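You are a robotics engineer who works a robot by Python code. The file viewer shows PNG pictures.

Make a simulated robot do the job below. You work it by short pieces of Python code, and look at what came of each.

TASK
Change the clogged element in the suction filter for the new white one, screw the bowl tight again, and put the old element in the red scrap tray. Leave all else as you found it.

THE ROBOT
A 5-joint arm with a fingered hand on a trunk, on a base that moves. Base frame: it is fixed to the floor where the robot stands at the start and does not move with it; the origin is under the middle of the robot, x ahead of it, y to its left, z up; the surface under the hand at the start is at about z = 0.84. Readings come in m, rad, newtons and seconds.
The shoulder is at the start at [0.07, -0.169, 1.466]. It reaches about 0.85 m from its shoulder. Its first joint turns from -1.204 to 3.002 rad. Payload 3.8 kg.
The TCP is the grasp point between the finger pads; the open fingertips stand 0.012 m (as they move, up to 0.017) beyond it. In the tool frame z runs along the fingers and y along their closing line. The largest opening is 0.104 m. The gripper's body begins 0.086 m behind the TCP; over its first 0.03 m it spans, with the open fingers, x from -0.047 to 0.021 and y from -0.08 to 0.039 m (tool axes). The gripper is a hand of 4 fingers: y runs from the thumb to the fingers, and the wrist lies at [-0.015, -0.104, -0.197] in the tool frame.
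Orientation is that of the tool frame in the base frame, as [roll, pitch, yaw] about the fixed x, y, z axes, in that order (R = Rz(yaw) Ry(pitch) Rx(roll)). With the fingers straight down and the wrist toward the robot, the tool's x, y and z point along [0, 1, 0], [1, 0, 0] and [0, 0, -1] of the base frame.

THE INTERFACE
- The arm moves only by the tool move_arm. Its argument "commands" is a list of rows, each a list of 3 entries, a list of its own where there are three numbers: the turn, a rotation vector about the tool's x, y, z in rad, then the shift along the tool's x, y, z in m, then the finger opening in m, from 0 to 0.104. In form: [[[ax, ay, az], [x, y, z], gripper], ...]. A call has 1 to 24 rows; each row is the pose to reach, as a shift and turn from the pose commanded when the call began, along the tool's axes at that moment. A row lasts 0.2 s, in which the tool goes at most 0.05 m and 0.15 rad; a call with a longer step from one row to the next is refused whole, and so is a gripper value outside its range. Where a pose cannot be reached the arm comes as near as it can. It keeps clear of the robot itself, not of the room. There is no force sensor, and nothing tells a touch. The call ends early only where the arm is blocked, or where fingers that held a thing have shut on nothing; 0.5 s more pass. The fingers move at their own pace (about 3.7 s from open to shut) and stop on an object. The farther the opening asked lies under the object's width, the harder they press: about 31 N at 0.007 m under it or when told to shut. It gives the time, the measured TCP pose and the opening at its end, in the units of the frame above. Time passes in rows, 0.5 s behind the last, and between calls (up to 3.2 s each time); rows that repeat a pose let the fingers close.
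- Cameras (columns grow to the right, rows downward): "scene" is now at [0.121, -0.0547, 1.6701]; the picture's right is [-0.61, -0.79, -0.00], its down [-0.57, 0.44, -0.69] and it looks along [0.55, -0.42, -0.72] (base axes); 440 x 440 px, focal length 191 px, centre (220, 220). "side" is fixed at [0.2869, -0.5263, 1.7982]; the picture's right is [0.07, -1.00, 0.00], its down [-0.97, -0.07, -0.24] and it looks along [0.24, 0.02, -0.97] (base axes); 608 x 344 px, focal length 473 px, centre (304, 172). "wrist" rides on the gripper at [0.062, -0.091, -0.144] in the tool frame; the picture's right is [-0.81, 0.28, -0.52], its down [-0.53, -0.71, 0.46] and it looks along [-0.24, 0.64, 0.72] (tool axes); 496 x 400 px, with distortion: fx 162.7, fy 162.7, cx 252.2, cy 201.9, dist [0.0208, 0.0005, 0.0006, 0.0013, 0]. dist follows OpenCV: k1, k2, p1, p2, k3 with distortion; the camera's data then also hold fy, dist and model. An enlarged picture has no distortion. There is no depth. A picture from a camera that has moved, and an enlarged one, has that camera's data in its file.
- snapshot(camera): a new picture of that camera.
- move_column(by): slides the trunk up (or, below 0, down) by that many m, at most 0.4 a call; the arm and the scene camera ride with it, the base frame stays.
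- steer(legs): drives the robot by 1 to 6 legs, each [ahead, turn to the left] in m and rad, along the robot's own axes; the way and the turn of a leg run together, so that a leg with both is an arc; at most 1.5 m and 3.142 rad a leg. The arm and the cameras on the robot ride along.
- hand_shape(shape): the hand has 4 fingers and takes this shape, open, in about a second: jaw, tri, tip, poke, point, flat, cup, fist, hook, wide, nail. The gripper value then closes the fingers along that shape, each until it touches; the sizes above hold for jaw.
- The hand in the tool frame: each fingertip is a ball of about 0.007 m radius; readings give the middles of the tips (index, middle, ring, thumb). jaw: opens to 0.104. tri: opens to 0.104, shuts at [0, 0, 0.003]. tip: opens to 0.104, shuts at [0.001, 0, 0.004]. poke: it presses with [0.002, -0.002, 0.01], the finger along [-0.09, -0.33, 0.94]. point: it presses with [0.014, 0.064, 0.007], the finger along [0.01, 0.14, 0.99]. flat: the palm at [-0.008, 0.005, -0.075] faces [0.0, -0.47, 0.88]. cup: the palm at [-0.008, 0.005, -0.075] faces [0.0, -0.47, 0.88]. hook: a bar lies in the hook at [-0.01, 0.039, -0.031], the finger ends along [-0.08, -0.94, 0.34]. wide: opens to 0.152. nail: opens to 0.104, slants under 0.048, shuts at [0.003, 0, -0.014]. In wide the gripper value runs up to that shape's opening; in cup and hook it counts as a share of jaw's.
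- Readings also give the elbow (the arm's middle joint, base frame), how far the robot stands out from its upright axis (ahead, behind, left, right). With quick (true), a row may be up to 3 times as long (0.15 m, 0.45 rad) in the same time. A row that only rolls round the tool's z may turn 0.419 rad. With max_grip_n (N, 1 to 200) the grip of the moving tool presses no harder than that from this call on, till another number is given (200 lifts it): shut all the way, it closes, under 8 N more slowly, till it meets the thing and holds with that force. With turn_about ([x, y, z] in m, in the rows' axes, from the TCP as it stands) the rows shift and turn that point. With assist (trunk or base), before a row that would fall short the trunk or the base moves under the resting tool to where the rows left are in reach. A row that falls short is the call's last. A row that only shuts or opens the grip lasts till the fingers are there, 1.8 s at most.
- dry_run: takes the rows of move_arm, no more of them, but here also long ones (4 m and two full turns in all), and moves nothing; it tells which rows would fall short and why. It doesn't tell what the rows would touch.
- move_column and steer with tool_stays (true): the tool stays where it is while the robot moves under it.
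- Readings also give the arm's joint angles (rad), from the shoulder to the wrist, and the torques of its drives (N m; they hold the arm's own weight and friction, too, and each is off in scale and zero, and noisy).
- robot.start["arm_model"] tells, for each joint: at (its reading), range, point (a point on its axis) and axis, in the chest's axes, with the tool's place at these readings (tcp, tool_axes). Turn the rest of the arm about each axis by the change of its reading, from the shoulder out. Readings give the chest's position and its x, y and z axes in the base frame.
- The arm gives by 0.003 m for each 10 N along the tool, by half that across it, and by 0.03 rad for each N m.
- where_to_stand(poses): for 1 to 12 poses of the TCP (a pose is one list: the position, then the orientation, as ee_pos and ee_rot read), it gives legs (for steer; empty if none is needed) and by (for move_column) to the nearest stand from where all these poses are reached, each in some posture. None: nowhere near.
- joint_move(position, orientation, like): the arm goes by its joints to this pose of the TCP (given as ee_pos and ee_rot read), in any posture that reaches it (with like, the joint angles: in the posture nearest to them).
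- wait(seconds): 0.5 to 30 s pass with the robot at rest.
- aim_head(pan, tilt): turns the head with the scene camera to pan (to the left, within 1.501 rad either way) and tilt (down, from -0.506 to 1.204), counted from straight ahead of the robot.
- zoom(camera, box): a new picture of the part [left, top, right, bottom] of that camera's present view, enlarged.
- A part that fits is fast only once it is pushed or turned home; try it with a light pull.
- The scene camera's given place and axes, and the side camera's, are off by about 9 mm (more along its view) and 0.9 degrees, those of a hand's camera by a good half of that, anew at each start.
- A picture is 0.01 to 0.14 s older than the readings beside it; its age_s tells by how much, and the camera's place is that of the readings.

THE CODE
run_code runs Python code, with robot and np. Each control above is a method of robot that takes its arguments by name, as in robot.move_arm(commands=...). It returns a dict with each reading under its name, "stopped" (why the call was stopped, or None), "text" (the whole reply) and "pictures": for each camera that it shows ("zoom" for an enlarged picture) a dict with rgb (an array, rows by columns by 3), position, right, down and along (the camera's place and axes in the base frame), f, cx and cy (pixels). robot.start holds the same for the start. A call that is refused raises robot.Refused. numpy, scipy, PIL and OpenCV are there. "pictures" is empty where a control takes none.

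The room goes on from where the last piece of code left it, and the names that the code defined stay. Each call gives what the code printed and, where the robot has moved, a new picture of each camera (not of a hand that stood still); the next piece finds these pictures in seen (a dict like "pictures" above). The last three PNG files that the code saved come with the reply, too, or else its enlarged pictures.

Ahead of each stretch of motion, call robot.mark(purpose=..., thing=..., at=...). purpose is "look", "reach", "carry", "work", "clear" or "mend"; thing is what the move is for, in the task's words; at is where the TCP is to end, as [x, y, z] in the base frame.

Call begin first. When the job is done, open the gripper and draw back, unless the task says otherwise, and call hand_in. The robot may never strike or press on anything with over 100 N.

Request:
begin()

```text
The code runs in /workdir/runs/start0.
time: 0.0
ee_pos: [0.3505, -0.5614, 1.0163]
ee_rot: [-3.141, 0.001, 1.571]
width: 0.1037
shape: jaw
fingertips: [[0.0055, 0.0581, 0.0028], [-0.011, 0.0585, 0.0038], [-0.0279, 0.0593, -0.0003], [0.0001, -0.0587, 0.0024]]
joint angles: [-0.925, 1.545, 0.0, 1.436, 0.0, 0.134, 1.545]
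joint torques: [4.27, 10.24, -0.03, -0.45, -0.05, 0.06, 0.01]
elbow: [0.0822, -0.5088, 1.4341]
trunk travel left (down, up): [-0.918, 0.022]
robot x, y, heading: [-0.0004, 0.0028, 0.001]
stands out: [0.426, 0.272, 0.309, 0.616]
chest position: [0.0003, 0.0002, 1.4651]
chest axes: [[1.0, 0.0, 0.0], [0.0, 1.0, 0.0003], [0.0, -0.0003, 1.0]]
head pan, tilt: [-0.653, 0.803]
at 0 s; pictures: scene, wrist, side
```

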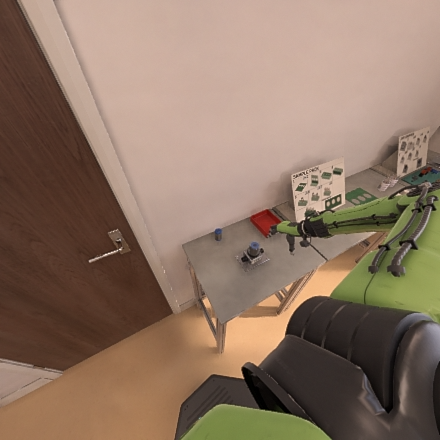

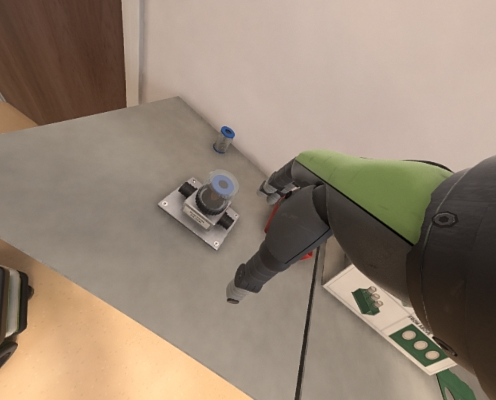

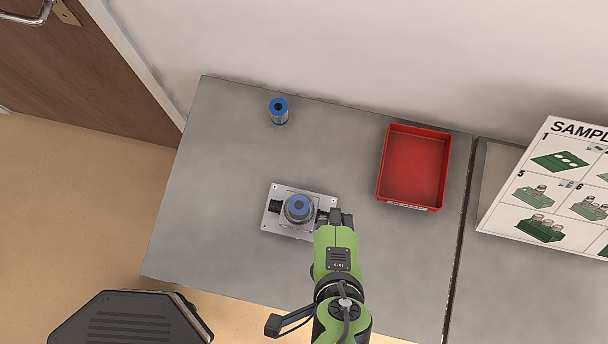

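```python
import json
from PIL import Image
print({k:v for k,v in robot.start.items() if k not in('pictures','text')})
for k,v in robot.start['pictures'].items(): print(k,{a:b for a,b in v.items() if a!='rgb'})
z1=robot.zoom(camera='side',box=[250,165,350,255])
z2=robot.zoom(camera='wrist',box=[150,155,250,255])
z3=robot.zoom(camera='scene',box=[205,215,280,290])
for z in (z1,z2,z3):
    print(z['text']); print({a:(b if a!='rgb' else b.shape) for a,b in z['pictures']['zoom'].items()})
```

```text
{'stopped': None, 'time': 0.0, 'ee_pos': [0.3505, -0.5614, 1.0163], 'ee_rot': [-3.141, 0.001, 1.571], 'width': 0.1037, 'shape': 'jaw', 'fingertips': [[0.0055, 0.0581, 0.0028], [-0.011, 0.0585, 0.0038], [-0.0279, 0.0593, -0.0003], [0.0001, -0.0587, 0.0024]], 'joint angles': [-0.925, 1.545, 0.0, 1.436, 0.0, 0.134, 1.545], 'joint torques': [4.27, 10.24, -0.03, -0.45, -0.05, 0.06, 0.01], 'elbow': [0.0822, -0.5088, 1.4341], 'trunk travel left (down, up)': [-0.918, 0.022], 'robot x, y, heading': [-0.0004, 0.0028, 0.001], 'stands out': [0.426, 0.272, 0.309, 0.616], 'chest position': [0.0003, 0.0002, 1.4651], 'chest axes': [[1.0, 0.0, 0.0], [0.0, 1.0, 0.0003], [0.0, -0.0003, 1.0]], 'head pan, tilt': [-0.653, 0.803], 'arm_model': {'at': [-0.92502, 1.54409, 0.0, 1.43588, 0.0, 0.13491, 1.54409], 'range': [[-1.15192, 2.96706], [-0.40143, 2.56563], [0.0, 0.0], [0.03491, 2.51327], [0.0, 0.0], [-2.00713, 2.00713], [-3.00197, 3.00197]], 'point': [[0.07, -0.1, 0.0001], [0.07, -0.1691, 0.0001], [0.0678, -0.2709, -0.0015], [0.0806, -0.5085, -0.0289], [0.1314, -0.5501, -0.0982], [0.2458, -0.5761, -0.2511], [0.2789, -0.5761, -0.2951]], 'axis': [[0.0, -1.0, 0.0003], [-0.6018, 0.0003, 0.7986], [0.0, 0.0, 0.0], [0.7984, -0.0266, 0.6016], [0.0, 0.0, 0.0], [0.7984, -0.0266, 0.6016], [0.6018, -0.0002, -0.7986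]], 'slides': [False, False, False, False, False, False, False], 'tcp': [0.3502, -0.5611, -0.4484], 'tool_axes': [[0.0, 1.0, -0.0002], [1.0, 0.0, 0.0], [0.0, -0.0002, -1.0]]}}
scene {'position': array([ 0.121 , -0.0547,  1.6701]), 'right': array([-6.081e-01, -7.939e-01, -2.000e-04]), 'down': array([-0.5707,  0.4374, -0.695 ]), 'along': array([ 0.5518, -0.4224, -0.719 ]), 'f': 191.4, 'cx': 220.0, 'cy': 220.0, 'age_s': 0.021}
wrist {'position': array([ 0.2587, -0.4991,  1.1606]), 'right': array([ 0.2735, -0.8111,  0.5171]), 'down': array([-0.7141, -0.5314, -0.4556]), 'along': array([ 0.6443, -0.2447, -0.7245]), 'f': 162.7, 'cx': 252.2, 'cy': 201.9, 'fy': 162.7, 'dist': array([0.0208, 0.0005, 0.0006, 0.0013, 0.    ]), 'model': 'radial', 'age_s': 0.025}
side {'position': array([ 0.2869, -0.5263,  1.7982]), 'right': array([ 0.0749, -0.9972,  0.    ]), 'down': array([-0.969 , -0.0728, -0.236 ]), 'along': array([ 0.2353,  0.0177, -0.9718]), 'f': 472.6, 'cx': 304.0, 'cy': 172.0, 'age_s': 0.021}
3.82 times; it has an f, cx and cy of its own
{'position': array([ 0.2869, -0.5263,  1.7982]), 'right': array([ 0.0749, -0.9972,  0.    ]), 'down': array([-0.969 , -0.0728, -0.236 ]), 'along': array([ 0.2353,  0.0177, -0.9718]), 'f': 1806.3, 'cx': 319.3, 'cy': 26.8, 'age_s': 0.021, 'rgb': (344, 608, 3)}
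3.95 times; it has an f, cx and cy of its own
{'position': array([ 0.2587, -0.4991,  1.1606]), 'right': array([ 0.2735, -0.8111,  0.5171]), 'down': array([-0.7141, -0.5314, -0.4556]), 'along': array([ 0.6443, -0.2447, -0.7245]), 'f': 642.5, 'cx': 453.1, 'cy': 185.1, 'age_s': 0.025, 'rgb': (394, 496, 3)}
5.87 times; it has an f, cx and cy of its own
{'position': array([ 0.121 , -0.0547,  1.6701]), 'right': array([-6.081e-01, -7.939e-01, -2.000e-04]), 'down': array([-0.5707,  0.4374, -0.695 ]), 'along': array([ 0.5518, -0.4224, -0.719 ]), 'f': 1122.8, 'cx': 88.0, 'cy': 29.3, 'age_s': 0.021, 'rgb': (440, 440, 3)}
at 0 s; pictures: 002_zoom.png, 003_zoom.png, 004_zoom.png
```

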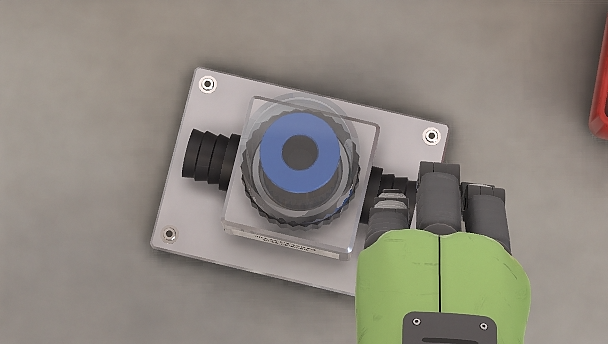

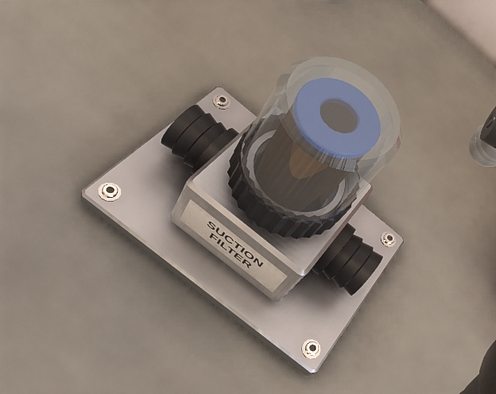

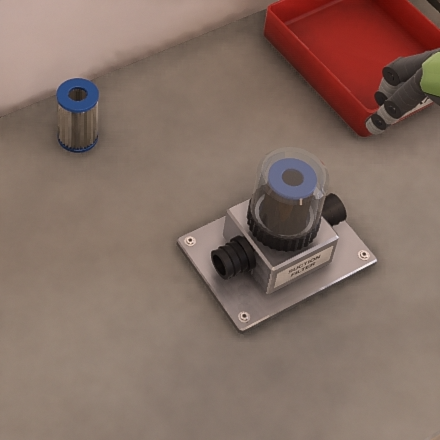

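```python
z4=robot.zoom(camera='side',box=[230,85,330,140])
z5=robot.zoom(camera='wrist',box=[185,105,265,175])
z6=robot.zoom(camera='scene',box=[170,150,370,350])
for z in (z4,z5,z6):
    print(z['text']); print({a:(b if a!='rgb' else b.shape) for a,b in z['pictures']['zoom'].items()})
```

```text
6.08 times; it has an f, cx and cy of its own
{'position': array([ 0.2869, -0.5263,  1.7982]), 'right': array([ 0.0749, -0.9972,  0.    ]), 'down': array([-0.969 , -0.0728, -0.236 ]), 'along': array([ 0.2353,  0.0177, -0.9718]), 'f': 2873.2, 'cx': 449.9, 'cy': 533.8, 'age_s': 0.021, 'rgb': (344, 608, 3)}
5.67 times; it has an f, cx and cy of its own
{'position': array([ 0.2587, -0.4991,  1.1606]), 'right': array([ 0.2735, -0.8111,  0.5171]), 'down': array([-0.7141, -0.5314, -0.4556]), 'along': array([ 0.6443, -0.2447, -0.7245]), 'f': 922.9, 'cx': 401.7, 'cy': 546.4, 'age_s': 0.025, 'rgb': (394, 496, 3)}
2.20 times; it has an f, cx and cy of its own
{'position': array([ 0.121 , -0.0547,  1.6701]), 'right': array([-6.081e-01, -7.939e-01, -2.000e-04]), 'down': array([-0.5707,  0.4374, -0.695 ]), 'along': array([ 0.5518, -0.4224, -0.719 ]), 'f': 421.0, 'cx': 110.0, 'cy': 154.0, 'age_s': 0.021, 'rgb': (440, 440, 3)}
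at 0 s; pictures: 005_zoom.png, 006_zoom.png, 007_zoom.png
```

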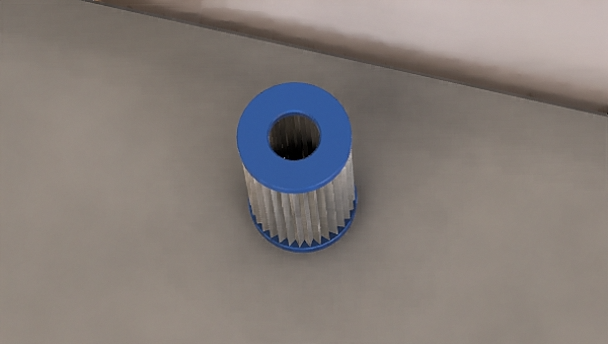

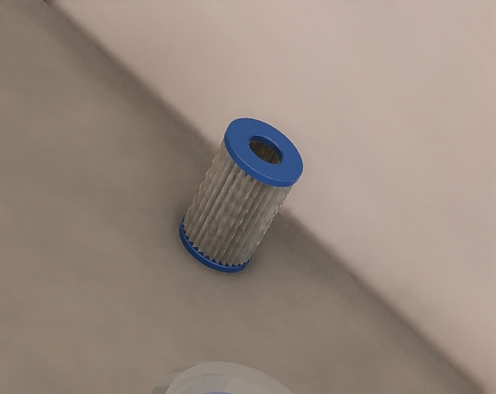

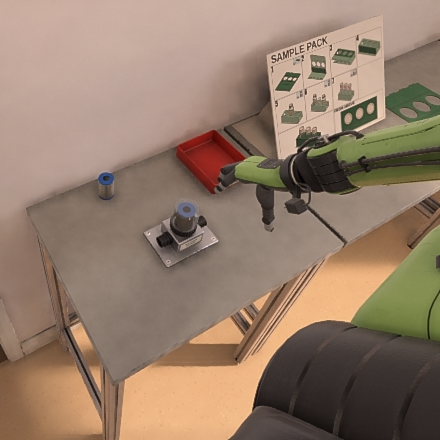

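```python
from scipy.spatial.transform import Rotation as Rot
import cv2
def ray(c,u,v):
    if 'dist' in c:
        K=np.array([[c['f'],0,c['cx']],[0,c.get('fy',c['f']),c['cy']],[0,0,1]])
        p=cv2.undistortPoints(np.array([[[u,v]]],float),K,np.array(c['dist']))[0,0]; x,y=p
    else:
        x=(u-c['cx'])/c['f'];y=(v-c['cy'])/c['f']
    d=np.array(c['along'])+x*np.array(c['right'])+y*np.array(c['down'])
    return np.array(c['position']),d/np.linalg.norm(d)
def tri(obs):
    A=np.zeros((3,3));b=np.zeros(3);rs=[]
    for c,u,v in obs:
        o,d=ray(c,u,v);M=np.eye(3)-np.outer(d,d);A+=M;b+=M@o;rs.append((o,M))
    p=np.linalg.solve(A,b)
    return p,[round(float(np.linalg.norm(M@(p-o))),4) for o,M in rs]
def onz(c,u,v,z):
    o,d=ray(c,u,v);return o+d*(z-o[2])/d[2]
def proj(c,p):
    q=np.asarray(p)-c['position'];z=q@c['along'];x=q@c['right']/z;y=q@c['down']/z
    if 'dist' in c:
        k1,k2,p1,p2,k3=c['dist'];r2=x*x+y*y;s=1+k1*r2+k2*r2**2+k3*r2**3
        x,y=x*s+2*p1*x*y+p2*(r2+2*x*x),y*s+p1*(r2+2*y*y)+2*p2*x*y
    return np.stack([c['cx']+c['f']*x,c['cy']+c['f']*y],-1)
Z=lambda z:z['pictures']['zoom']
c1,c2,c3,c4,c5,c6=[Z(z) for z in (z1,z2,z3,z4,z5,z6)]
F={'A':[(c1,207,84),(c2,221,101),(c3,190,241)],'B':[(c1,432,135),(c2,389,239)],'C':[(c1,170,234),(c2,110,191),(c3,244,316)],'D':[(c2,312,348),(c3,364,255)],
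'old':[(c1,300,152),(c2,338,115),(c3,292,177)],'new':[(c4,294,136),(c5,265,151),(c3,77.5,93.5)]}
np.set_printoptions(precision=4,suppress=True)
for k,o in F.items(): print(k,*tri(o))
a=robot.zoom(camera='side',box=[265,180,335,237])
b=robot.zoom(camera='wrist',box=[180,163,247,230])
c=robot.zoom(camera='scene',box=[218,218,290,290])
for i,z in enumerate((a,b,c)):
    im=Image.fromarray(Z(z)['rgb']);im.resize((im.width*2,im.height*2),Image.LANCZOS).save(f'big{i}.png');print({k:v for k,v in Z(z).items() if k in('f','cx','cy')})
ca,cb,cc=Z(a),Z(b),Z(c)
```

```text
A [ 0.4871 -0.4526  0.8548] [0.0075, 0.0043, 0.0073]
B [ 0.458  -0.5729  0.8697] [0.0007, 0.0007]
C [ 0.4063 -0.4399  0.8558] [0.0081, 0.0038, 0.0073]
D [ 0.3982 -0.5682  0.8359] [0.0021, 0.0021]
old [ 0.4366 -0.5063  0.9566] [0.0071, 0.0038, 0.0076]
new [ 0.6423 -0.4501  0.9048] [0.0075, 0.0054, 0.0076]
{'f': 2852.0, 'cx': 328.1, 'cy': -48.3}
{'f': 958.1, 'cx': 475.2, 'cy': 228.7}
{'f': 1169.6, 'cx': 12.2, 'cy': 12.2}
at 0 s; pictures: big0.png, big1.png, big2.png
```

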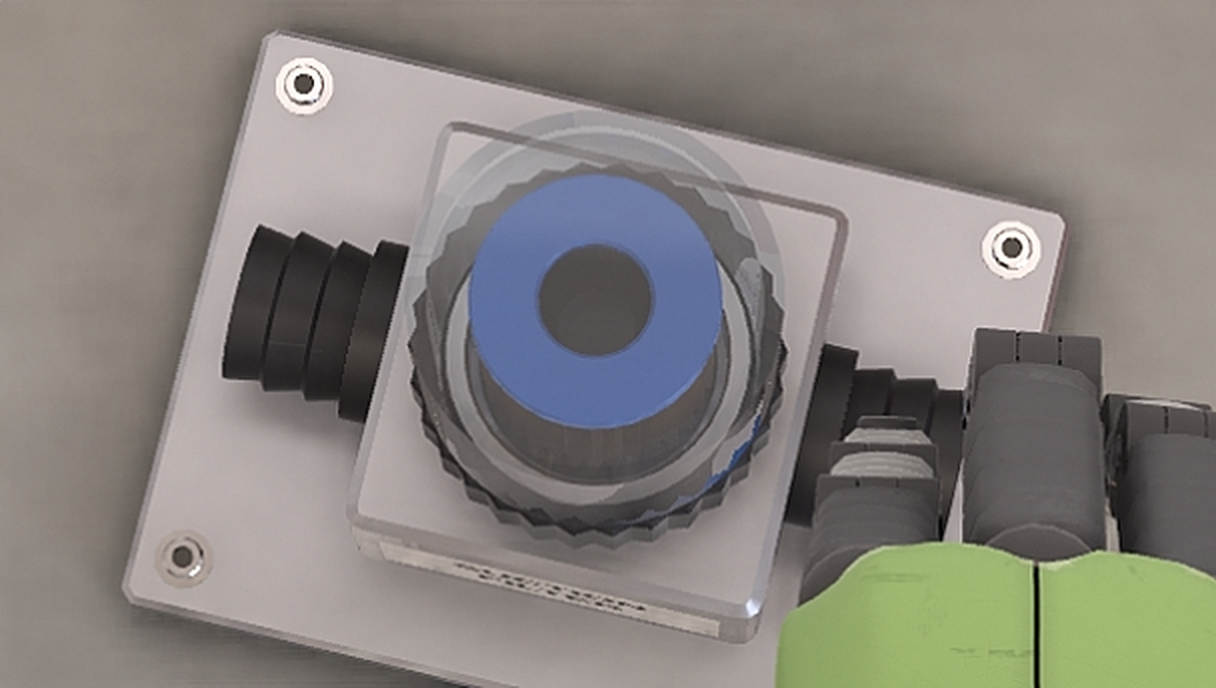

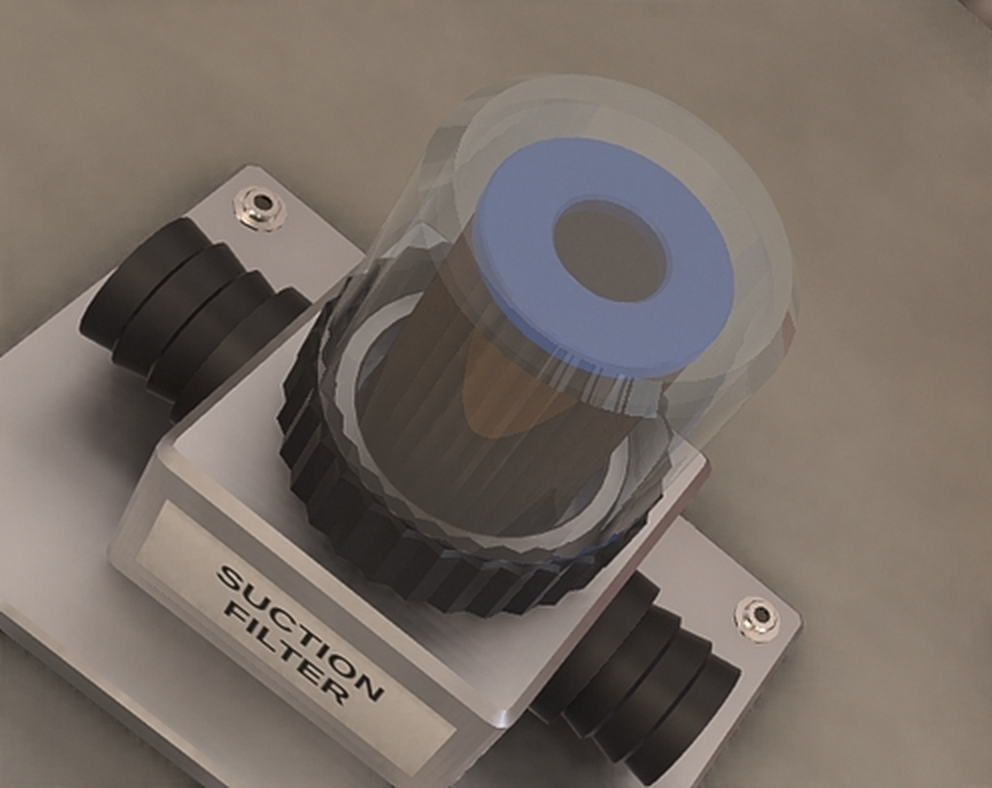

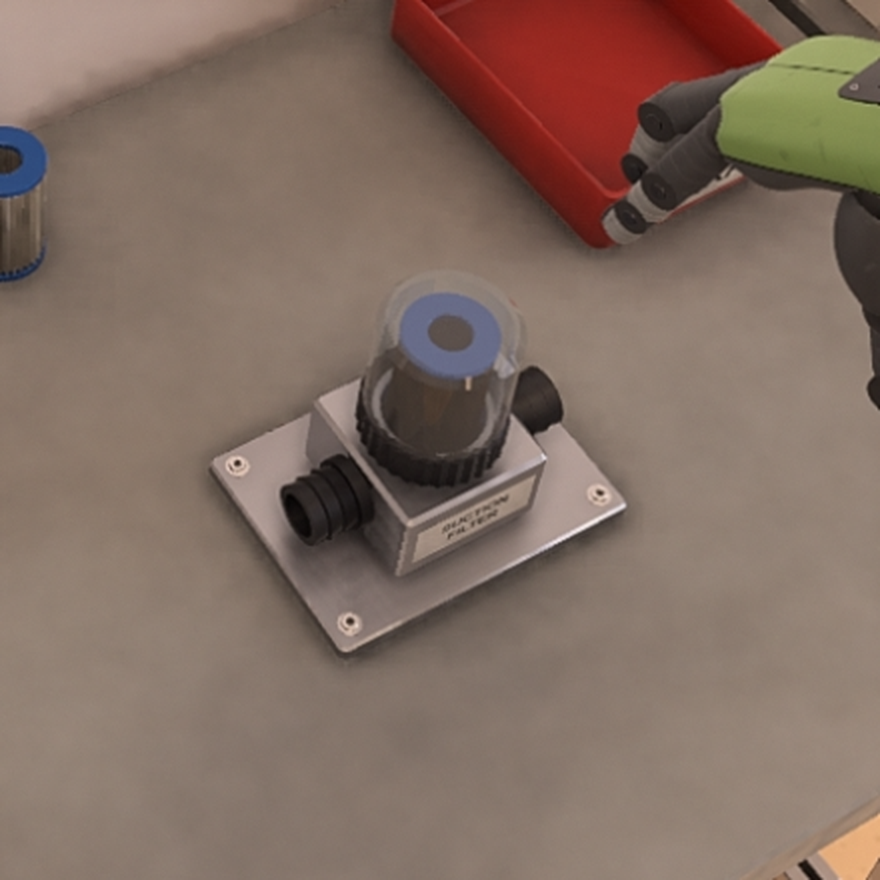

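```python
from scipy.optimize import least_squares
AM=robot.start['arm_model'];JI=[0,1,3,5,6]
q0=np.array(AM['at'])[JI];PT=np.array(AM['point'])[JI];AX=np.array(AM['axis'])[JI];AX/=np.linalg.norm(AX,axis=1)[:,None]
RG=np.array(AM['range'])[JI]
T0=np.array(AM['tcp']);R0=Rot.from_matrix(np.array(AM['tool_axes']).T).as_matrix()
def rv(a):
    t=np.linalg.norm(a)
    if t<1e-12: return np.eye(3)
    k=a/t;K=np.array([[0,-k[2],k[1]],[k[2],0,-k[0]],[-k[1],k[0],0]]);return np.eye(3)+np.sin(t)*K+(1-np.cos(t))*K@K
def Rz(a): return rv(np.array([0,0,a*1.0]))
def Rx(a): return rv(np.array([a*1.0,0,0]))
def Ry(a): return rv(np.array([0,a*1.0,0]))
def fk(q,h=1.4651,base=(0,0,0),full=False):
    R=Rz(base[2]);t=np.array([base[0],base[1],h]);pts=[]
    for i in range(5):
        pts.append(R@PT[i]+t)
        Ri=rv(AX[i]*(q[i]-q0[i]));t=t+R@(PT[i]-Ri@PT[i]);R=R@Ri
    return (R@T0+t,R@R0,pts) if full else (R@T0+t,R@R0)
print(fk(q0)); print(fk(np.zeros(5),full=True))
HMAX=1.4651+0.022;HMIN=1.4651-0.918
def ik(p,R,x0,base=(0,0,0)):
    def res(x):
        a,b=fk(x[:5],x[5],base);return np.r_[(a-p),0.2*Rot.from_matrix(b@R.T).as_rotvec()]
    lo=np.r_[RG[:,0],HMIN];hi=np.r_[RG[:,1],HMAX]
    s=least_squares(res,np.clip(x0,lo+1e-6,hi-1e-6),bounds=(lo,hi));return s.x,np.linalg.norm(s.fun[:3]),np.linalg.norm(s.fun[3:])/0.2
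RD=np.array([[0,1,0],[1,0,0],[0,0,-1.]])
P=np.array([0.437,-0.506,0.935])
for sg in (1,-1):
    x=np.r_[q0,1.4651]
    for a in np.arange(0,1.6,0.15)*sg:
        x,e1,e2=ik(P,Rz(a)@RD,x);print(round(a,2),x,round(e1,4),round(e2,3))
```

```text
(array([ 0.3502, -0.5611,  1.0167]), array([[ 0.    ,  1.    ,  0.    ],
       [ 1.    ,  0.    , -0.0002],
       [-0.0002,  0.    , -1.    ]]))
(array([ 0.0347, -0.1543,  0.6218]), array([[-0.    ,  0.7987, -0.6017],
       [ 1.    , -0.0001, -0.0002],
       [-0.0002, -0.6017, -0.7987]]), [array([ 0.07  , -0.1   ,  1.4652]), array([ 0.07  , -0.1691,  1.4652]), array([ 0.0997, -0.1692,  1.1257]), array([ 0.07  , -0.1693,  0.8422]), array([ 0.07  , -0.1693,  0.7872])])
0.0 [-0.9249  1.8278  1.5898 -0.0188  1.8279  1.3269] 0.0 0.0
0.15 [-0.9073  1.8209  1.5358  0.1281  1.702   1.32  ] 0.0 0.0
0.3 [-0.8988  1.8299  1.4783  0.2777  1.5921  1.311 ] 0.0 0.0
0.45 [-0.8964  1.8508  1.4186  0.4282  1.4931  1.2995] 0.0 0.0
0.6 [-0.8983  1.8806  1.3572  0.5786  1.401   1.2856] 0.0 0.0
0.75 [-0.9036  1.9172  1.2942  0.7281  1.3127  1.2696] 0.0 0.0
0.9 [-0.9122  1.9589  1.2294  0.8759  1.2258  1.2518] 0.0 0.0
1.05 [-0.9247  2.0042  1.1628  1.0211  1.1378  1.2329] 0.0 0.0
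1.2 [-0.9423  2.0521  1.094   1.1622  1.0465  1.2137] 0.0 0.0
1.35 [-0.9675  2.1012  1.0231  1.2968  0.9492  1.1959] 0.0 0.0
1.5 [-1.0037  2.1503  0.9508  1.4204  0.8429  1.1816] 0.0 0.0
-0.0 [-0.9249  1.8278  1.5898 -0.0188  1.8279  1.3269] 0.0 0.0
-0.15 [-0.9568  1.8554  1.6378 -0.1606  1.9768  1.3324] 0.0 0.0
-0.3 [-1.0105  1.9095  1.6748 -0.2935  2.1575  1.3386] 0.0 0.0
-0.45 [-1.0979  1.9967  1.6915 -0.4121  2.3815  1.3492] 0.0 0.0
-0.6 [-1.1519  2.0388  1.7078 -0.5063  2.5572  1.3561] 0.0014 0.038
-0.75 [-1.1519  2.0218  1.7393 -0.5826  2.6609  1.3548] 0.0046 0.109
-0.9 [-1.1519  2.0034  1.7659 -0.6463  2.7622  1.3534] 0.0084 0.184
-1.05 [-1.1519  1.9839  1.7882 -0.6978  2.8619  1.3522] 0.0127 0.26
-1.2 [-1.1519  1.9634  1.8063 -0.7375  2.9613  1.3514] 0.0172 0.338
-1.35 [-1.1519  1.9341  1.8252 -0.7783  3.002   1.3526] 0.027 0.413
-1.5 [-1.1114  1.8615  1.8693 -0.8459  3.002   1.347 ] 0.0371 0.5
at 0 s; pictures: none, as the robot has not moved
```

```python
cur_p=np.array([0.3502,-0.5611,1.0167]);cur_R=RD.copy()
def rows_for(wps,p0=None,Rr=None):
    p0=cur_p if p0 is None else p0;Rr=cur_R if Rr is None else Rr
    return [[Rot.from_matrix(Rr.T@R).as_rotvec().tolist(),(Rr.T@(np.asarray(p)-p0)).tolist(),float(g)] for p,R,g in wps]
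for wps in ([(P,RD,0.1)],[(P,RD,.1)]+[(P,Rz(a)@RD,.1) for a in np.arange(.15,2.2,.15)],[(P,RD,.1)]+[(P,Rz(-a)@RD,.1) for a in np.arange(.15,1,.15)]):
    r=robot.dry_run(commands=rows_for(wps));print(r);print()
print(robot.where_to_stand(poses=[list(P)+[np.pi,0,np.pi/2+a] for a in (-0.4,0,0.5,1,1.5)]))
```

```text
{'stopped': None, 'text': "would fall short: row 1 (row 1: the arm can't take that pose from this posture; short by 0.131 m and 0.0 rad; no clear posture reaches the last pose from here; with assist the robot looks for a place from which the rows are in reach)\nfingertips at the last pose, as now bent (base frame): [[0.495, -0.5, 0.932], [0.496, -0.517, 0.931], [0.496, -0.534, 0.935], [0.378, -0.506, 0.933]]", 'would fall short': "row 1 (row 1: the arm can't take that pose from this posture; short by 0.131 m and 0.0 rad; no clear posture reaches the last pose from here; with assist the robot looks for a place from which the rows are in reach)", 'fingertips at the last pose, as now bent (base frame)': [[0.495, -0.5, 0.932], [0.496, -0.517, 0.931], [0.496, -0.534, 0.935], [0.378, -0.506, 0.933]], 'pictures': {}}

{'stopped': None, 'text': "would fall short: row 1, 2, 3, 4, 5, 6, 7, 8, 9, 10, 11, 12, 13, 14, 15 (row 1: the arm can't take that pose from this posture; short by 0.131 m and 0.0 rad; no clear posture reaches the last pose from here; with assist the robot looks for a place from which the rows are in reach)\nfingertips at the last pose, as now bent (base frame): [[0.403, -0.459, 0.932], [0.417, -0.45, 0.931], [0.431, -0.441, 0.935], [0.467, -0.557, 0.933]]", 'would fall short': "row 1, 2, 3, 4, 5, 6, 7, 8, 9, 10, 11, 12, 13, 14, 15 (row 1: the arm can't take that pose from this posture; short by 0.131 m and 0.0 rad; no clear posture reaches the last pose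 from here; with assist the robot looks for a place from which the rows are in reach)", 'fingertips at the last pose, as now bent (base frame)': [[0.403, -0.459, 0.932], [0.417, -0.45, 0.931], [0.431, -0.441, 0.935], [0.467, -0.557, 0.933]], 'pictures': {}}

{'stopped': None, 'text': "would fall short: row 1, 2, 3, 4, 5, 6, 7 (row 1: the arm can't take that pose from this posture; short by 0.131 m and 0.0 rad; no clear posture reaches the last pose from here; with assist the robot looks for a place from which the rows are in reach)\nfingertips at the last pose, as now bent (base frame): [[0.478, -0.548, 0.932], [0.465, -0.559, 0.931], [0.452, -0.57, 0.935], [0.4, -0.46, 0.933]]", 'would fall short': "row 1, 2, 3, 4, 5, 6, 7 (row 1: the arm can't take that pose from this posture; short by 0.131 m and 0.0 rad; no clear posture reaches the last pose from here; with assist the robot looks for a place from which the rows are in reach)", 'fingertips at the last pose, as now bent (base frame)': [[0.478, -0.548, 0.932], [0.465, -0.559, 0.931], [0.452, -0.57, 0.935], [0.4, -0.46, 0.933]], 'pictures': {}}

{'stopped': None, 'text': 'legs: None\nby: None', 'legs': None, 'by': None, 'pictures': {}}
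at 0 s; pictures: scene, wrist, side
```

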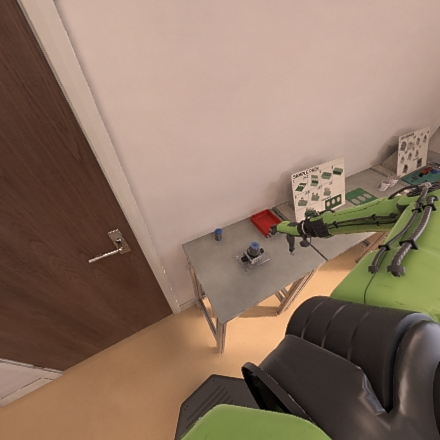

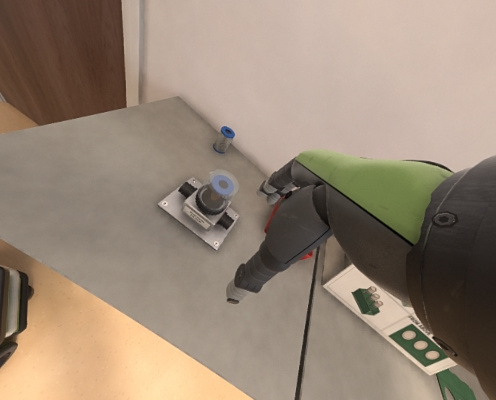

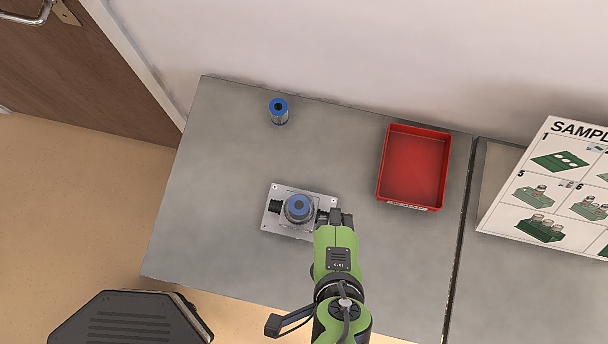

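```python
def dr(wps):
    r=robot.dry_run(commands=rows_for(wps));return r['text'].split('\nfingertips')[0]
print('down',dr([(cur_p+[0,0,-0.01*i],RD,.1) for i in range(1,25)]))
print('up',dr([(cur_p+[0,0,0.005*i],RD,.1) for i in range(1,25)]))
print('x',dr([(cur_p+[0.01*i,0,0],RD,.1) for i in range(1,25)]))
print('-x',dr([(cur_p+[-0.01*i,0,0],RD,.1) for i in range(1,25)]))
print('y',dr([(cur_p+[0,0.015*i,0],RD,.1) for i in range(1,25)]))
print('-y',dr([(cur_p+[0,-0.015*i,0],RD,.1) for i in range(1,25)]))
print('yaw',dr([(cur_p,Rz(.07*i)@RD,.1) for i in range(1,25)]))
print('-yaw',dr([(cur_p,Rz(-.07*i)@RD,.1) for i in range(1,25)]))
print('toP',dr([(cur_p+(P-cur_p)*i/24,RD,.1) for i in range(1,25)]))
for a in (-0.4,0,0.5,1,1.5): print(a,robot.where_to_stand(poses=[list(P)+[np.pi,0,np.pi/2+a]])['text'])
```

```text
down would fall short: row 1, 2, 3, 4, 5, 6, 7, 8, 9, 10, 11, 12, 13, 14, 15, 16, 17, 18, 19, 20, 21, 22, 23, 24 (row 1: the arm can't take that pose from this posture; short by 0.009 m and 0.0 rad; no clear posture reaches the last pose from here; with assist the robot looks for a place from which the rows are in reach)
up would fall short: row 1, 2, 3, 4, 5, 6, 7, 8, 9, 10, 11, 12, 13, 14, 15, 16, 17, 18, 19, 20, 21, 22, 23, 24 (row 1: the arm can't take that pose from this posture; short by 0.004 m and 0.0 rad; no clear posture reaches the last pose from here; with assist the robot looks for a place from which the rows are in reach)
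x would fall short: row 1, 2, 3, 4, 5, 6, 7, 8, 9, 10, 11, 12, 13, 14, 15, 16, 17, 18, 19, 20, 21, 22, 23, 24 (row 1: the arm can't take that pose from this posture; short by 0.008 m and 0.0 rad; no clear posture reaches the last pose from here; with assist the robot looks for a place from which the rows are in reach)
-x would fall short: row 1, 2, 3, 4, 5, 6, 7, 8, 9, 10, 11, 12, 13, 14, 15, 16, 17, 18, 19, 20, 21, 22, 23, 24 (row 1: the arm can't take that pose from this posture; short by 0.008 m and 0.0 rad; no clear posture reaches the last pose from here; with assist the robot looks for a place from which the rows are in reach)
y would fall short: row 1, 2, 3, 4, 5, 6, 7, 8, 10, 11, 12, 13, 14, 15, 16, 17, 18, 19, 20, 21, 22, 23, 24 (row 1: the arm can't take that pose from this posture; short by 0.008 m and 0.0 rad; no clear posture reaches the last pose from here; with assist the robot looks for a place from which the rows are in reach)
-y would fall short: row 1, 2, 3, 4, 5, 6, 7, 8, 9, 10, 11, 12, 13, 14, 15, 16, 17, 18, 19, 20, 21, 22, 23, 24 (row 1: the arm can't take that pose from this posture; short by 0.008 m and 0.0 rad; no clear posture reaches the last pose from here; with assist the robot looks for a place from which the rows are in reach)
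yaw would fall short: row 2, 3, 4, 5, 6, 7, 8, 9, 10, 11, 12, 13, 14, 15, 16, 17, 18, 19, 20, 21, 22, 23, 24 (row 2: the arm can't take that pose from this posture; short by 0.002 m and 0.07 rad; no clear posture reaches the last pose from here; with assist the robot looks for a place from which the rows are in reach)
-yaw would fall short: row 2, 3, 4, 5, 6, 7, 8, 9, 10, 11, 12, 13, 14, 15, 16, 17, 18, 19, 20, 21, 22, 23, 24 (row 2: the arm can't take that pose from this posture; short by 0.002 m and 0.07 rad; no clear posture reaches the last pose from here; it does with the tool turned by [-0.209, -0.157, 0.0] rad about the base axes; with assist the robot looks for a place from which the rows are in reach)
toP would fall short: row 1, 2, 3, 4, 5, 6, 7, 8, 9, 10, 11, 12, 13, 14, 15, 16, 17, 18, 19, 20, 21, 22, 23, 24 (row 1: the arm can't take that pose from this posture; short by 0.005 m and 0.0 rad; no clear posture reaches the last pose from here; with assist the robot looks for a place from which the rows are in reach)
-0.4 legs: [[0.0, 0.983], [-0.2704, 0.0], [0.0, -0.983]]
by: -0.1
0 legs: [[-0.075, 0.0]]
by: -0.2
0.5 legs: [[0.0, -1.571], [0.075, 0.0], [0.0, 1.309]]
by: -0.4
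1 legs: [[0.0, -1.571], [0.15, 0.0], [0.0, 1.571]]
by: -0.2
1.5 legs: [[0.0, 1.326], [-0.3092, 0.0], [0.0, -0.803]]
by: -0.1
at 0 s; pictures: scene, wrist, side
```

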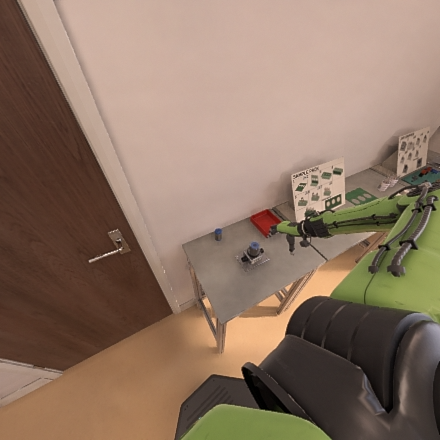

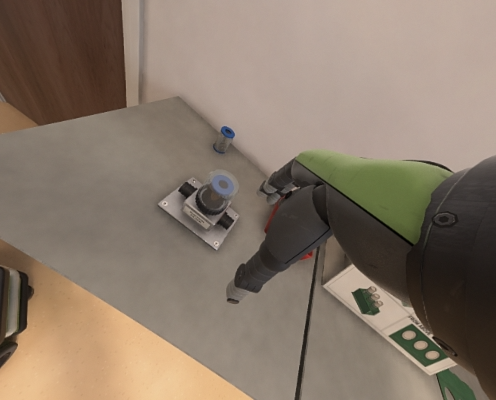

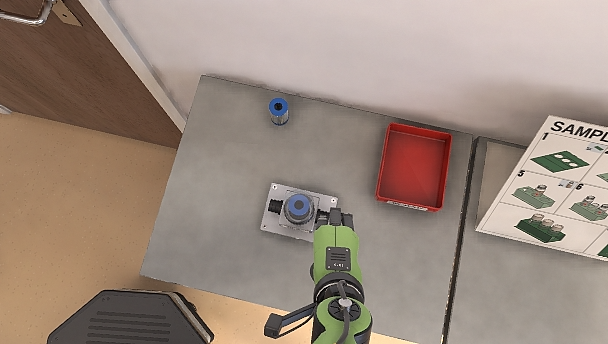

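```python
pz,Rz0,ptz=fk(np.zeros(5),h=0,full=True)
WT=Rz0.T@(ptz[3]-pz);AT=Rz0.T@np.array([0,0,-1.]);print('wrist in tool',WT,'axis',AT)
S0=np.array([0.07,-0.1691,0.0001]);U=ptz[2]-ptz[1];V=ptz[3]-ptz[2];U[1]=V[1]=0;print(U,V)
lu,lv=np.linalg.norm(U),np.linalg.norm(V);au=np.arctan2(U[0],-U[2]);av=np.arctan2(V[0],-V[2])
def aik(p,R,h):
    """vectorised analytic IK in the robot frame; gives q and the signed lean error"""
    W=p+R@WT-S0;W=W-np.stack([0*h,0*h,h],-1) if np.ndim(h) else W-np.array([0,0,h])
    d2=(W**2).sum(-1)
    with np.errstate(invalid='ignore'):
        q4=np.arccos((d2-lu**2-lv**2)/(2*lu*lv))+au-av
        s=U[0]+lv*np.sin(av+q4);rho=-U[2]+lv*np.cos(av+q4)
        out=[]
        for br in (1,-1):
            c=br*np.sqrt(rho**2-W[...,1]**2);q2=np.arctan2(-W[...,1],c)
            q1=np.arctan2(W[...,2],W[...,0])-np.arctan2(-c,s)
            e=np.stack([np.cos(q1),0*q1,np.sin(q1)],-1)
            dn=np.stack([np.sin(q1)*np.cos(q2),-np.sin(q2),-np.cos(q1)*np.cos(q2)],-1)
            n=np.cross(e,dn)
            a=R@AT;err=np.arcsin((a*n).sum(-1))
            q6=np.arctan2((a*e).sum(-1),(a*dn).sum(-1))-q4;q6=(q6+np.pi)%(2*np.pi)-np.pi
            x=R[...,:,0];q7=np.arctan2((np.cross(n,x)*a).sum(-1),(n*x).sum(-1))
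            out.append((np.stack([q1,q2,q4,q6,q7],-1),err))
    return out
print(aik(cur_p,RD,1.4651));print(aik(P,RD,1.3269))
psi=np.arange(-np.pi,np.pi,0.05);RZ=np.array([Rz(a) for a in psi])
def longest(ok):
    best=np.zeros(ok.shape[:-1],int);run=best.copy();end=best.copy()
    for i in range(ok.shape[-1]):
        run=np.where(ok[...,i],run+1,0);m=run>best;best=np.where(m,run,best);end=np.where(m,i,end)
    return best,end
def scan(xy,tau,roll,tol,hs=np.arange(1.0,1.487,0.004),z=0.935):
    Rs=RZ@(Ry(tau)@Rx(roll)@RD)
    o=aik(np.array([xy[0],xy[1],z])+np.zeros((len(hs),1,3)),Rs[None],hs[:,None]+0*psi[None])
    bb=None
    for bi,(q,e) in enumerate(o):
        ok=(np.abs(e)<tol)&((q>RG[:,0]+.03)&(q<RG[:,1]-.03)).all(-1)
        b,en=longest(ok);i=b.argmax()
        if bb is None or b[i]*0.05>bb[0]: bb=(b[i]*0.05,round(hs[i],3),round(psi[en[i]-b[i]+1],2),round(psi[en[i]],2),bi)
    return bb
print((Ry(0.645)@RD)@AT)
for tau in (0,.1,.2,.3,.4,.5,.6):
    for roll in (-.2,0,.2): print(tau,roll,scan(P,tau,roll,0.02),scan(P,tau,roll,0.035))
```

```text
wrist in tool [-0.0151 -0.1044 -0.1973] axis [0.0002 0.6017 0.7987]
[ 0.0296  0.     -0.3395] [-0.0297  0.     -0.2835]
[(array([-0.9357,  1.5522,  1.4355,  0.1357,  1.5522]), np.float64(-0.01058815504701538)), (array([-0.985 ,  1.5894,  1.4355,  0.1344,  1.5894]), np.float64(-0.059873604121323955))]
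[(array([-0.3522,  1.3146,  1.5896, -0.1806,  1.2686]), np.float64(0.5520667778542554)), (array([-0.9241,  1.827 ,  1.5896, -0.0183,  1.827 ]), np.float64(0.0009149937859499481))]
[ 0.0007  0.0002 -1.    ]
0 -0.2 (np.float64(0.30000000000000004), np.float64(1.192), np.float64(1.76), np.float64(2.01), 1) (np.float64(0.35000000000000003), np.float64(1.192), np.float64(1.71), np.float64(2.01), 1)
0 0 (np.float64(0.35000000000000003), np.float64(1.18), np.float64(1.46), np.float64(1.76), 1) (np.float64(0.4), np.float64(1.168), np.float64(1.51), np.float64(1.86), 1)
0 0.2 (np.float64(0.5), np.float64(1.088), np.float64(1.26), np.float64(1.71), 1) (np.float64(0.55), np.float64(1.08), np.float64(1.26), np.float64(1.76), 1)
0.1 -0.2 (np.float64(0.8500000000000001), np.float64(1.392), np.float64(-2.34), np.float64(-1.54), 0) (np.float64(1.2000000000000002), np.float64(1.408), np.float64(-2.49), np.float64(-1.34), 0)
0.1 0 (np.float64(0.9500000000000001), np.float64(1.452), np.float64(-2.64), np.float64(-1.74), 0) (np.float64(1.35), np.float64(1.456), np.float64(-2.94), np.float64(-1.64), 0)
0.1 0.2 (np.float64(0.8500000000000001), np.float64(1.408), np.float64(-2.94), np.float64(-2.14), 0) (np.float64(1.1500000000000001), np.float64(1.42), np.float64(-3.09), np.float64(-1.99), 0)
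0.2 -0.2 (np.float64(0.75), np.float64(1.484), np.float64(-2.29), np.float64(-1.59), 0) (np.float64(0.9), np.float64(1.48), np.float64(-2.34), np.float64(-1.49), 0)
0.2 0 (np.float64(0.2), np.float64(1.28), np.float64(1.11), np.float64(1.26), 1) (np.float64(0.30000000000000004), np.float64(1.288), np.float64(0.86), np.float64(1.11), 1)
0.2 0.2 (np.float64(0.2), np.float64(1.236), np.float64(0.91), np.float64(1.06), 1) (np.float64(0.25), np.float64(1.228), np.float64(0.96), np.float64(1.16), 1)
0.3 -0.2 (np.float64(0.2), np.float64(1.328), np.float64(1.06), np.float64(1.21), 1) (np.float64(0.30000000000000004), np.float64(1.328), np.float64(0.96), np.float64(1.21), 1)
0.3 0 (np.float64(0.0), np.float64(1.0), np.float64(-3.09), np.float64(-3.14), 0) (np.float64(0.05), np.float64(1.308), np.float64(0.86), np.float64(0.86), 1)
0.3 0.2 (np.float64(0.1), np.float64(1.292), np.float64(0.31), np.float64(0.36), 1) (np.float64(0.15000000000000002), np.float64(1.276), np.float64(0.51), np.float64(0.61), 1)
0.4 -0.2 (np.float64(0.0), np.float64(1.0), np.float64(-3.09), np.float64(-3.14), 0) (np.float64(0.0), np.float64(1.0), np.float64(-3.09), np.float64(-3.14), 0)
0.4 0 (np.float64(0.0), np.float64(1.0), np.float64(-3.09), np.float64(-3.14), 0) (np.float64(0.0), np.float64(1.0), np.float64(-3.09), np.float64(-3.14), 0)
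0.4 0.2 (np.float64(0.0), np.float64(1.0), np.float64(-3.09), np.float64(-3.14), 0) (np.float64(0.0), np.float64(1.0), np.float64(-3.09), np.float64(-3.14), 0)
0.5 -0.2 (np.float64(0.0), np.float64(1.0), np.float64(-3.09), np.float64(-3.14), 0) (np.float64(0.0), np.float64(1.0), np.float64(-3.09), np.float64(-3.14), 0)
0.5 0 (np.float64(0.0), np.float64(1.0), np.float64(-3.09), np.float64(-3.14), 0) (np.float64(0.0), np.float64(1.0), np.float64(-3.09), np.float64(-3.14), 0)
0.5 0.2 (np.float64(0.0), np.float64(1.0), np.float64(-3.09), np.float64(-3.14), 0) (np.float64(0.0), np.float64(1.0), np.float64(-3.09), np.float64(-3.14), 0)
0.6 -0.2 (np.float64(0.0), np.float64(1.0), np.float64(-3.09), np.float64(-3.14), 0) (np.float64(0.0), np.float64(1.0), np.float64(-3.09), np.float64(-3.14), 0)
0.6 0 (np.float64(0.0), np.float64(1.0), np.float64(-3.09), np.float64(-3.14), 0) (np.float64(0.0), np.float64(1.0), np.float64(-3.09), np.float64(-3.14), 0)
0.6 0.2 (np.float64(0.0), np.float64(1.0), np.float64(-3.09), np.float64(-3.14), 0) (np.float64(0.0), np.float64(1.0), np.float64(-3.09), np.float64(-3.14), 0)
at 0 s; pictures: none, as the robot has not moved
```

```python
xs=np.arange(0.0,0.75,0.05);ys=np.arange(0.1,-0.85,-0.05)
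for tau in (0,0.25):
    print('tau',tau);print('      '+' '.join(f'{y:5.2f}' for y in ys))
    for x in xs: print(f'{x:5.2f} '+' '.join(f'{scan((x,y),tau,0,0.02,hs=np.arange(0.9,1.487,0.006))[0]:5.2f}' for y in ys))
cs=robot.start['pictures']['side']
for n,(u,v) in dict(c1=(140,273),c2=(202,75),c3=(473,135),c4=(443,340),e=(300,312),t1=(377,198),t2=(441,210),t3=(451,135),t4=(388,124),poster=(476,231)).items(): print(n,onz(cs,u,v,0.84))
```

```text
tau 0
       0.10  0.05  0.00 -0.05 -0.10 -0.15 -0.20 -0.25 -0.30 -0.35 -0.40 -0.45 -0.50 -0.55 -0.60 -0.65 -0.70 -0.75 -0.80
 0.00  0.00  0.00  0.00  0.05  0.05  0.30  0.60  0.10  0.05  0.05  0.05  0.00  0.00  0.05  0.05  0.05  0.10  0.25  0.15
 0.05  0.00  0.00  0.00  0.05  0.00  0.15  0.15  0.00  0.05  0.05  0.10  0.10  0.00  0.05  0.05  0.05  0.05  0.40  0.15
 0.10  0.00  0.00  0.00  0.00  0.00  0.00  0.15  0.40  0.00  0.10  0.10  0.10  0.10  0.05  0.05  0.10  0.10  0.40  0.15
 0.15  0.00  0.00  0.00  0.00  0.10  0.10  0.25  0.15  0.10  0.10  0.10  0.10  0.10  0.05  0.10  0.10  0.30  0.20  0.10
 0.20  0.00  0.00  0.00  0.00  0.10  0.15  0.20  0.20  0.15  0.15  0.20  0.15  0.15  0.10  0.15  0.45  0.45  0.15  0.10
 0.25  0.00  0.00  0.00  0.00  0.10  0.10  0.60  0.10  0.50  0.20  0.75  0.45  0.40  0.55  0.40  0.35  0.35  0.05  0.10
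 0.30  0.00  0.00  0.00  0.05  0.10  0.10  0.40  0.60  0.20  0.20  0.45  1.00  0.45  0.20  0.10  0.10  0.05  0.05  0.15
 0.35  0.00  0.00  0.00  0.10  0.10  0.15  0.45  0.70  0.65  0.30  0.15  0.50  0.80  0.20  0.10  0.10  0.05  0.05  0.20
 0.40  0.00  0.00  0.05  0.10  0.05  0.05  0.50  1.00  0.75  0.65  0.45  0.30  0.60  1.00  0.25  0.10  0.10  0.25  0.15
 0.45  0.00  0.00  0.10  0.10  0.05  0.05  0.15  0.25  0.50  0.65  0.60  0.60  0.40  0.15  0.15  0.10  0.10  0.15  0.00
 0.50  0.00  0.05  0.10  0.10  0.05  0.05  0.05  0.15  0.15  0.15  0.15  0.15  0.10  0.10  0.10  0.10  0.25  0.15  0.00
 0.55  0.00  0.10  0.10  0.05  0.05  0.05  0.05  0.05  0.15  0.10  0.10  0.10  0.10  0.10  0.10  0.20  0.10  0.00  0.00
 0.60  0.10  0.10  0.10  0.05  0.05  0.05  0.05  0.05  0.05  0.10  0.10  0.10  0.10  0.10  0.15  0.05  0.00  0.00  0.00
 0.65  0.10  0.05  0.10  0.05  0.05  0.05  0.05  0.05  0.05  0.05  0.10  0.10  0.10  0.10  0.10  0.00  0.00  0.00  0.00
 0.70  0.05  0.10  0.10  0.10  0.05  0.05  0.05  0.10  0.10  0.10  0.10  0.10  0.10  0.00  0.00  0.00  0.00  0.00  0.00
tau 0.25
       0.10  0.05  0.00 -0.05 -0.10 -0.15 -0.20 -0.25 -0.30 -0.35 -0.40 -0.45 -0.50 -0.55 -0.60 -0.65 -0.70 -0.75 -0.80
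 0.00  0.00  0.00  0.00  0.00  0.10  0.30  0.00  0.15  0.00  0.00  0.00  0.00  0.00  0.00  0.00  0.10  0.05  0.00  0.15
 0.05  0.00  0.00  0.00  0.00  0.10  0.05  0.25  0.60  0.10  0.10  0.00  0.00  0.00  0.00  0.00  0.05  0.00  0.00  0.05
 0.10  0.00  0.00  0.00  0.00  0.15  0.10  0.25  0.15  0.15  0.20  0.10  0.00  0.00  0.00  0.00  0.00  0.00  0.00  0.05
 0.15  0.00  0.00  0.00  0.05  0.15  0.05  0.10  0.15  0.60  0.80  0.35  0.05  0.00  0.00  0.00  0.00  0.00  0.00  0.05
 0.20  0.00  0.00  0.00  0.10  0.10  0.10  0.10  0.15  0.85  0.00  0.00  0.00  0.00  0.00  0.00  0.00  0.00  0.05  0.15
 0.25  0.00  0.00  0.00  0.15  0.10  0.10  0.15  0.10  0.85  0.00  0.00  0.00  0.00  0.00  0.00  0.00  0.00  0.30  0.20
 0.30  0.00  0.00  0.00  0.15  0.10  0.10  0.40  0.65  0.40  0.00  0.00  0.00  0.00  0.00  0.00  0.00  0.00  0.20  0.10
 0.35  0.00  0.00  0.25  0.15  0.10  0.10  0.10  1.50  1.40  0.60  0.10  0.00  0.00  0.00  0.00  0.00  0.10  0.40  0.00
 0.40  0.00  0.00  0.20  0.10  0.10  0.10  0.10  0.55  1.30  0.90  0.40  0.15  0.05  0.00  0.00  0.05  0.20  0.20  0.00
 0.45  0.00  0.00  0.15  0.10  0.10  0.10  0.10  0.10  0.70  0.95  0.70  0.35  0.20  0.15  0.10  0.30  0.20  0.00  0.00
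 0.50  0.00  0.20  0.15  0.15  0.10  0.10  0.10  0.10  0.15  0.60  0.85  1.10  0.40  0.20  0.35  0.35  0.00  0.00  0.00
 0.55  0.00  0.15  0.15  0.15  0.10  0.10  0.10  0.10  0.15  0.15  0.35  0.60  0.25  0.35  0.25  0.10  0.00  0.00  0.00
 0.60  0.10  0.10  0.10  0.10  0.10  0.05  0.10  0.10  0.15  0.15  0.15  0.15  0.20  0.25  0.00  0.00  0.00  0.00  0.00
 0.65  0.05  0.10  0.10  0.10  0.10  0.05  0.10  0.10  0.10  0.10  0.15  0.15  0.20  0.00  0.00  0.00  0.00  0.00  0.00
 0.70  0.00  0.10  0.10  0.10  0.10  0.10  0.10  0.10  0.15  0.20  0.15  0.00  0.00  0.00  0.00  0.00  0.00  0.00  0.00
c1 [ 0.289  -0.1999  0.84  ]
c2 [ 0.7207 -0.2691  0.84  ]
c3 [ 0.6266 -0.8612  0.84  ]
c4 [ 0.2078 -0.7999  0.84  ]
e [ 0.2387 -0.5221  0.84  ]
t1 [ 0.4752 -0.6628  0.84  ]
t2 [ 0.4601 -0.7944  0.84  ]
t3 [ 0.6231 -0.8145  0.84  ]
t4 [ 0.6377 -0.6801  0.84  ]
poster [ 0.4224 -0.8654  0.84  ]
at 0 s; pictures: none, as the robot has not moved
```

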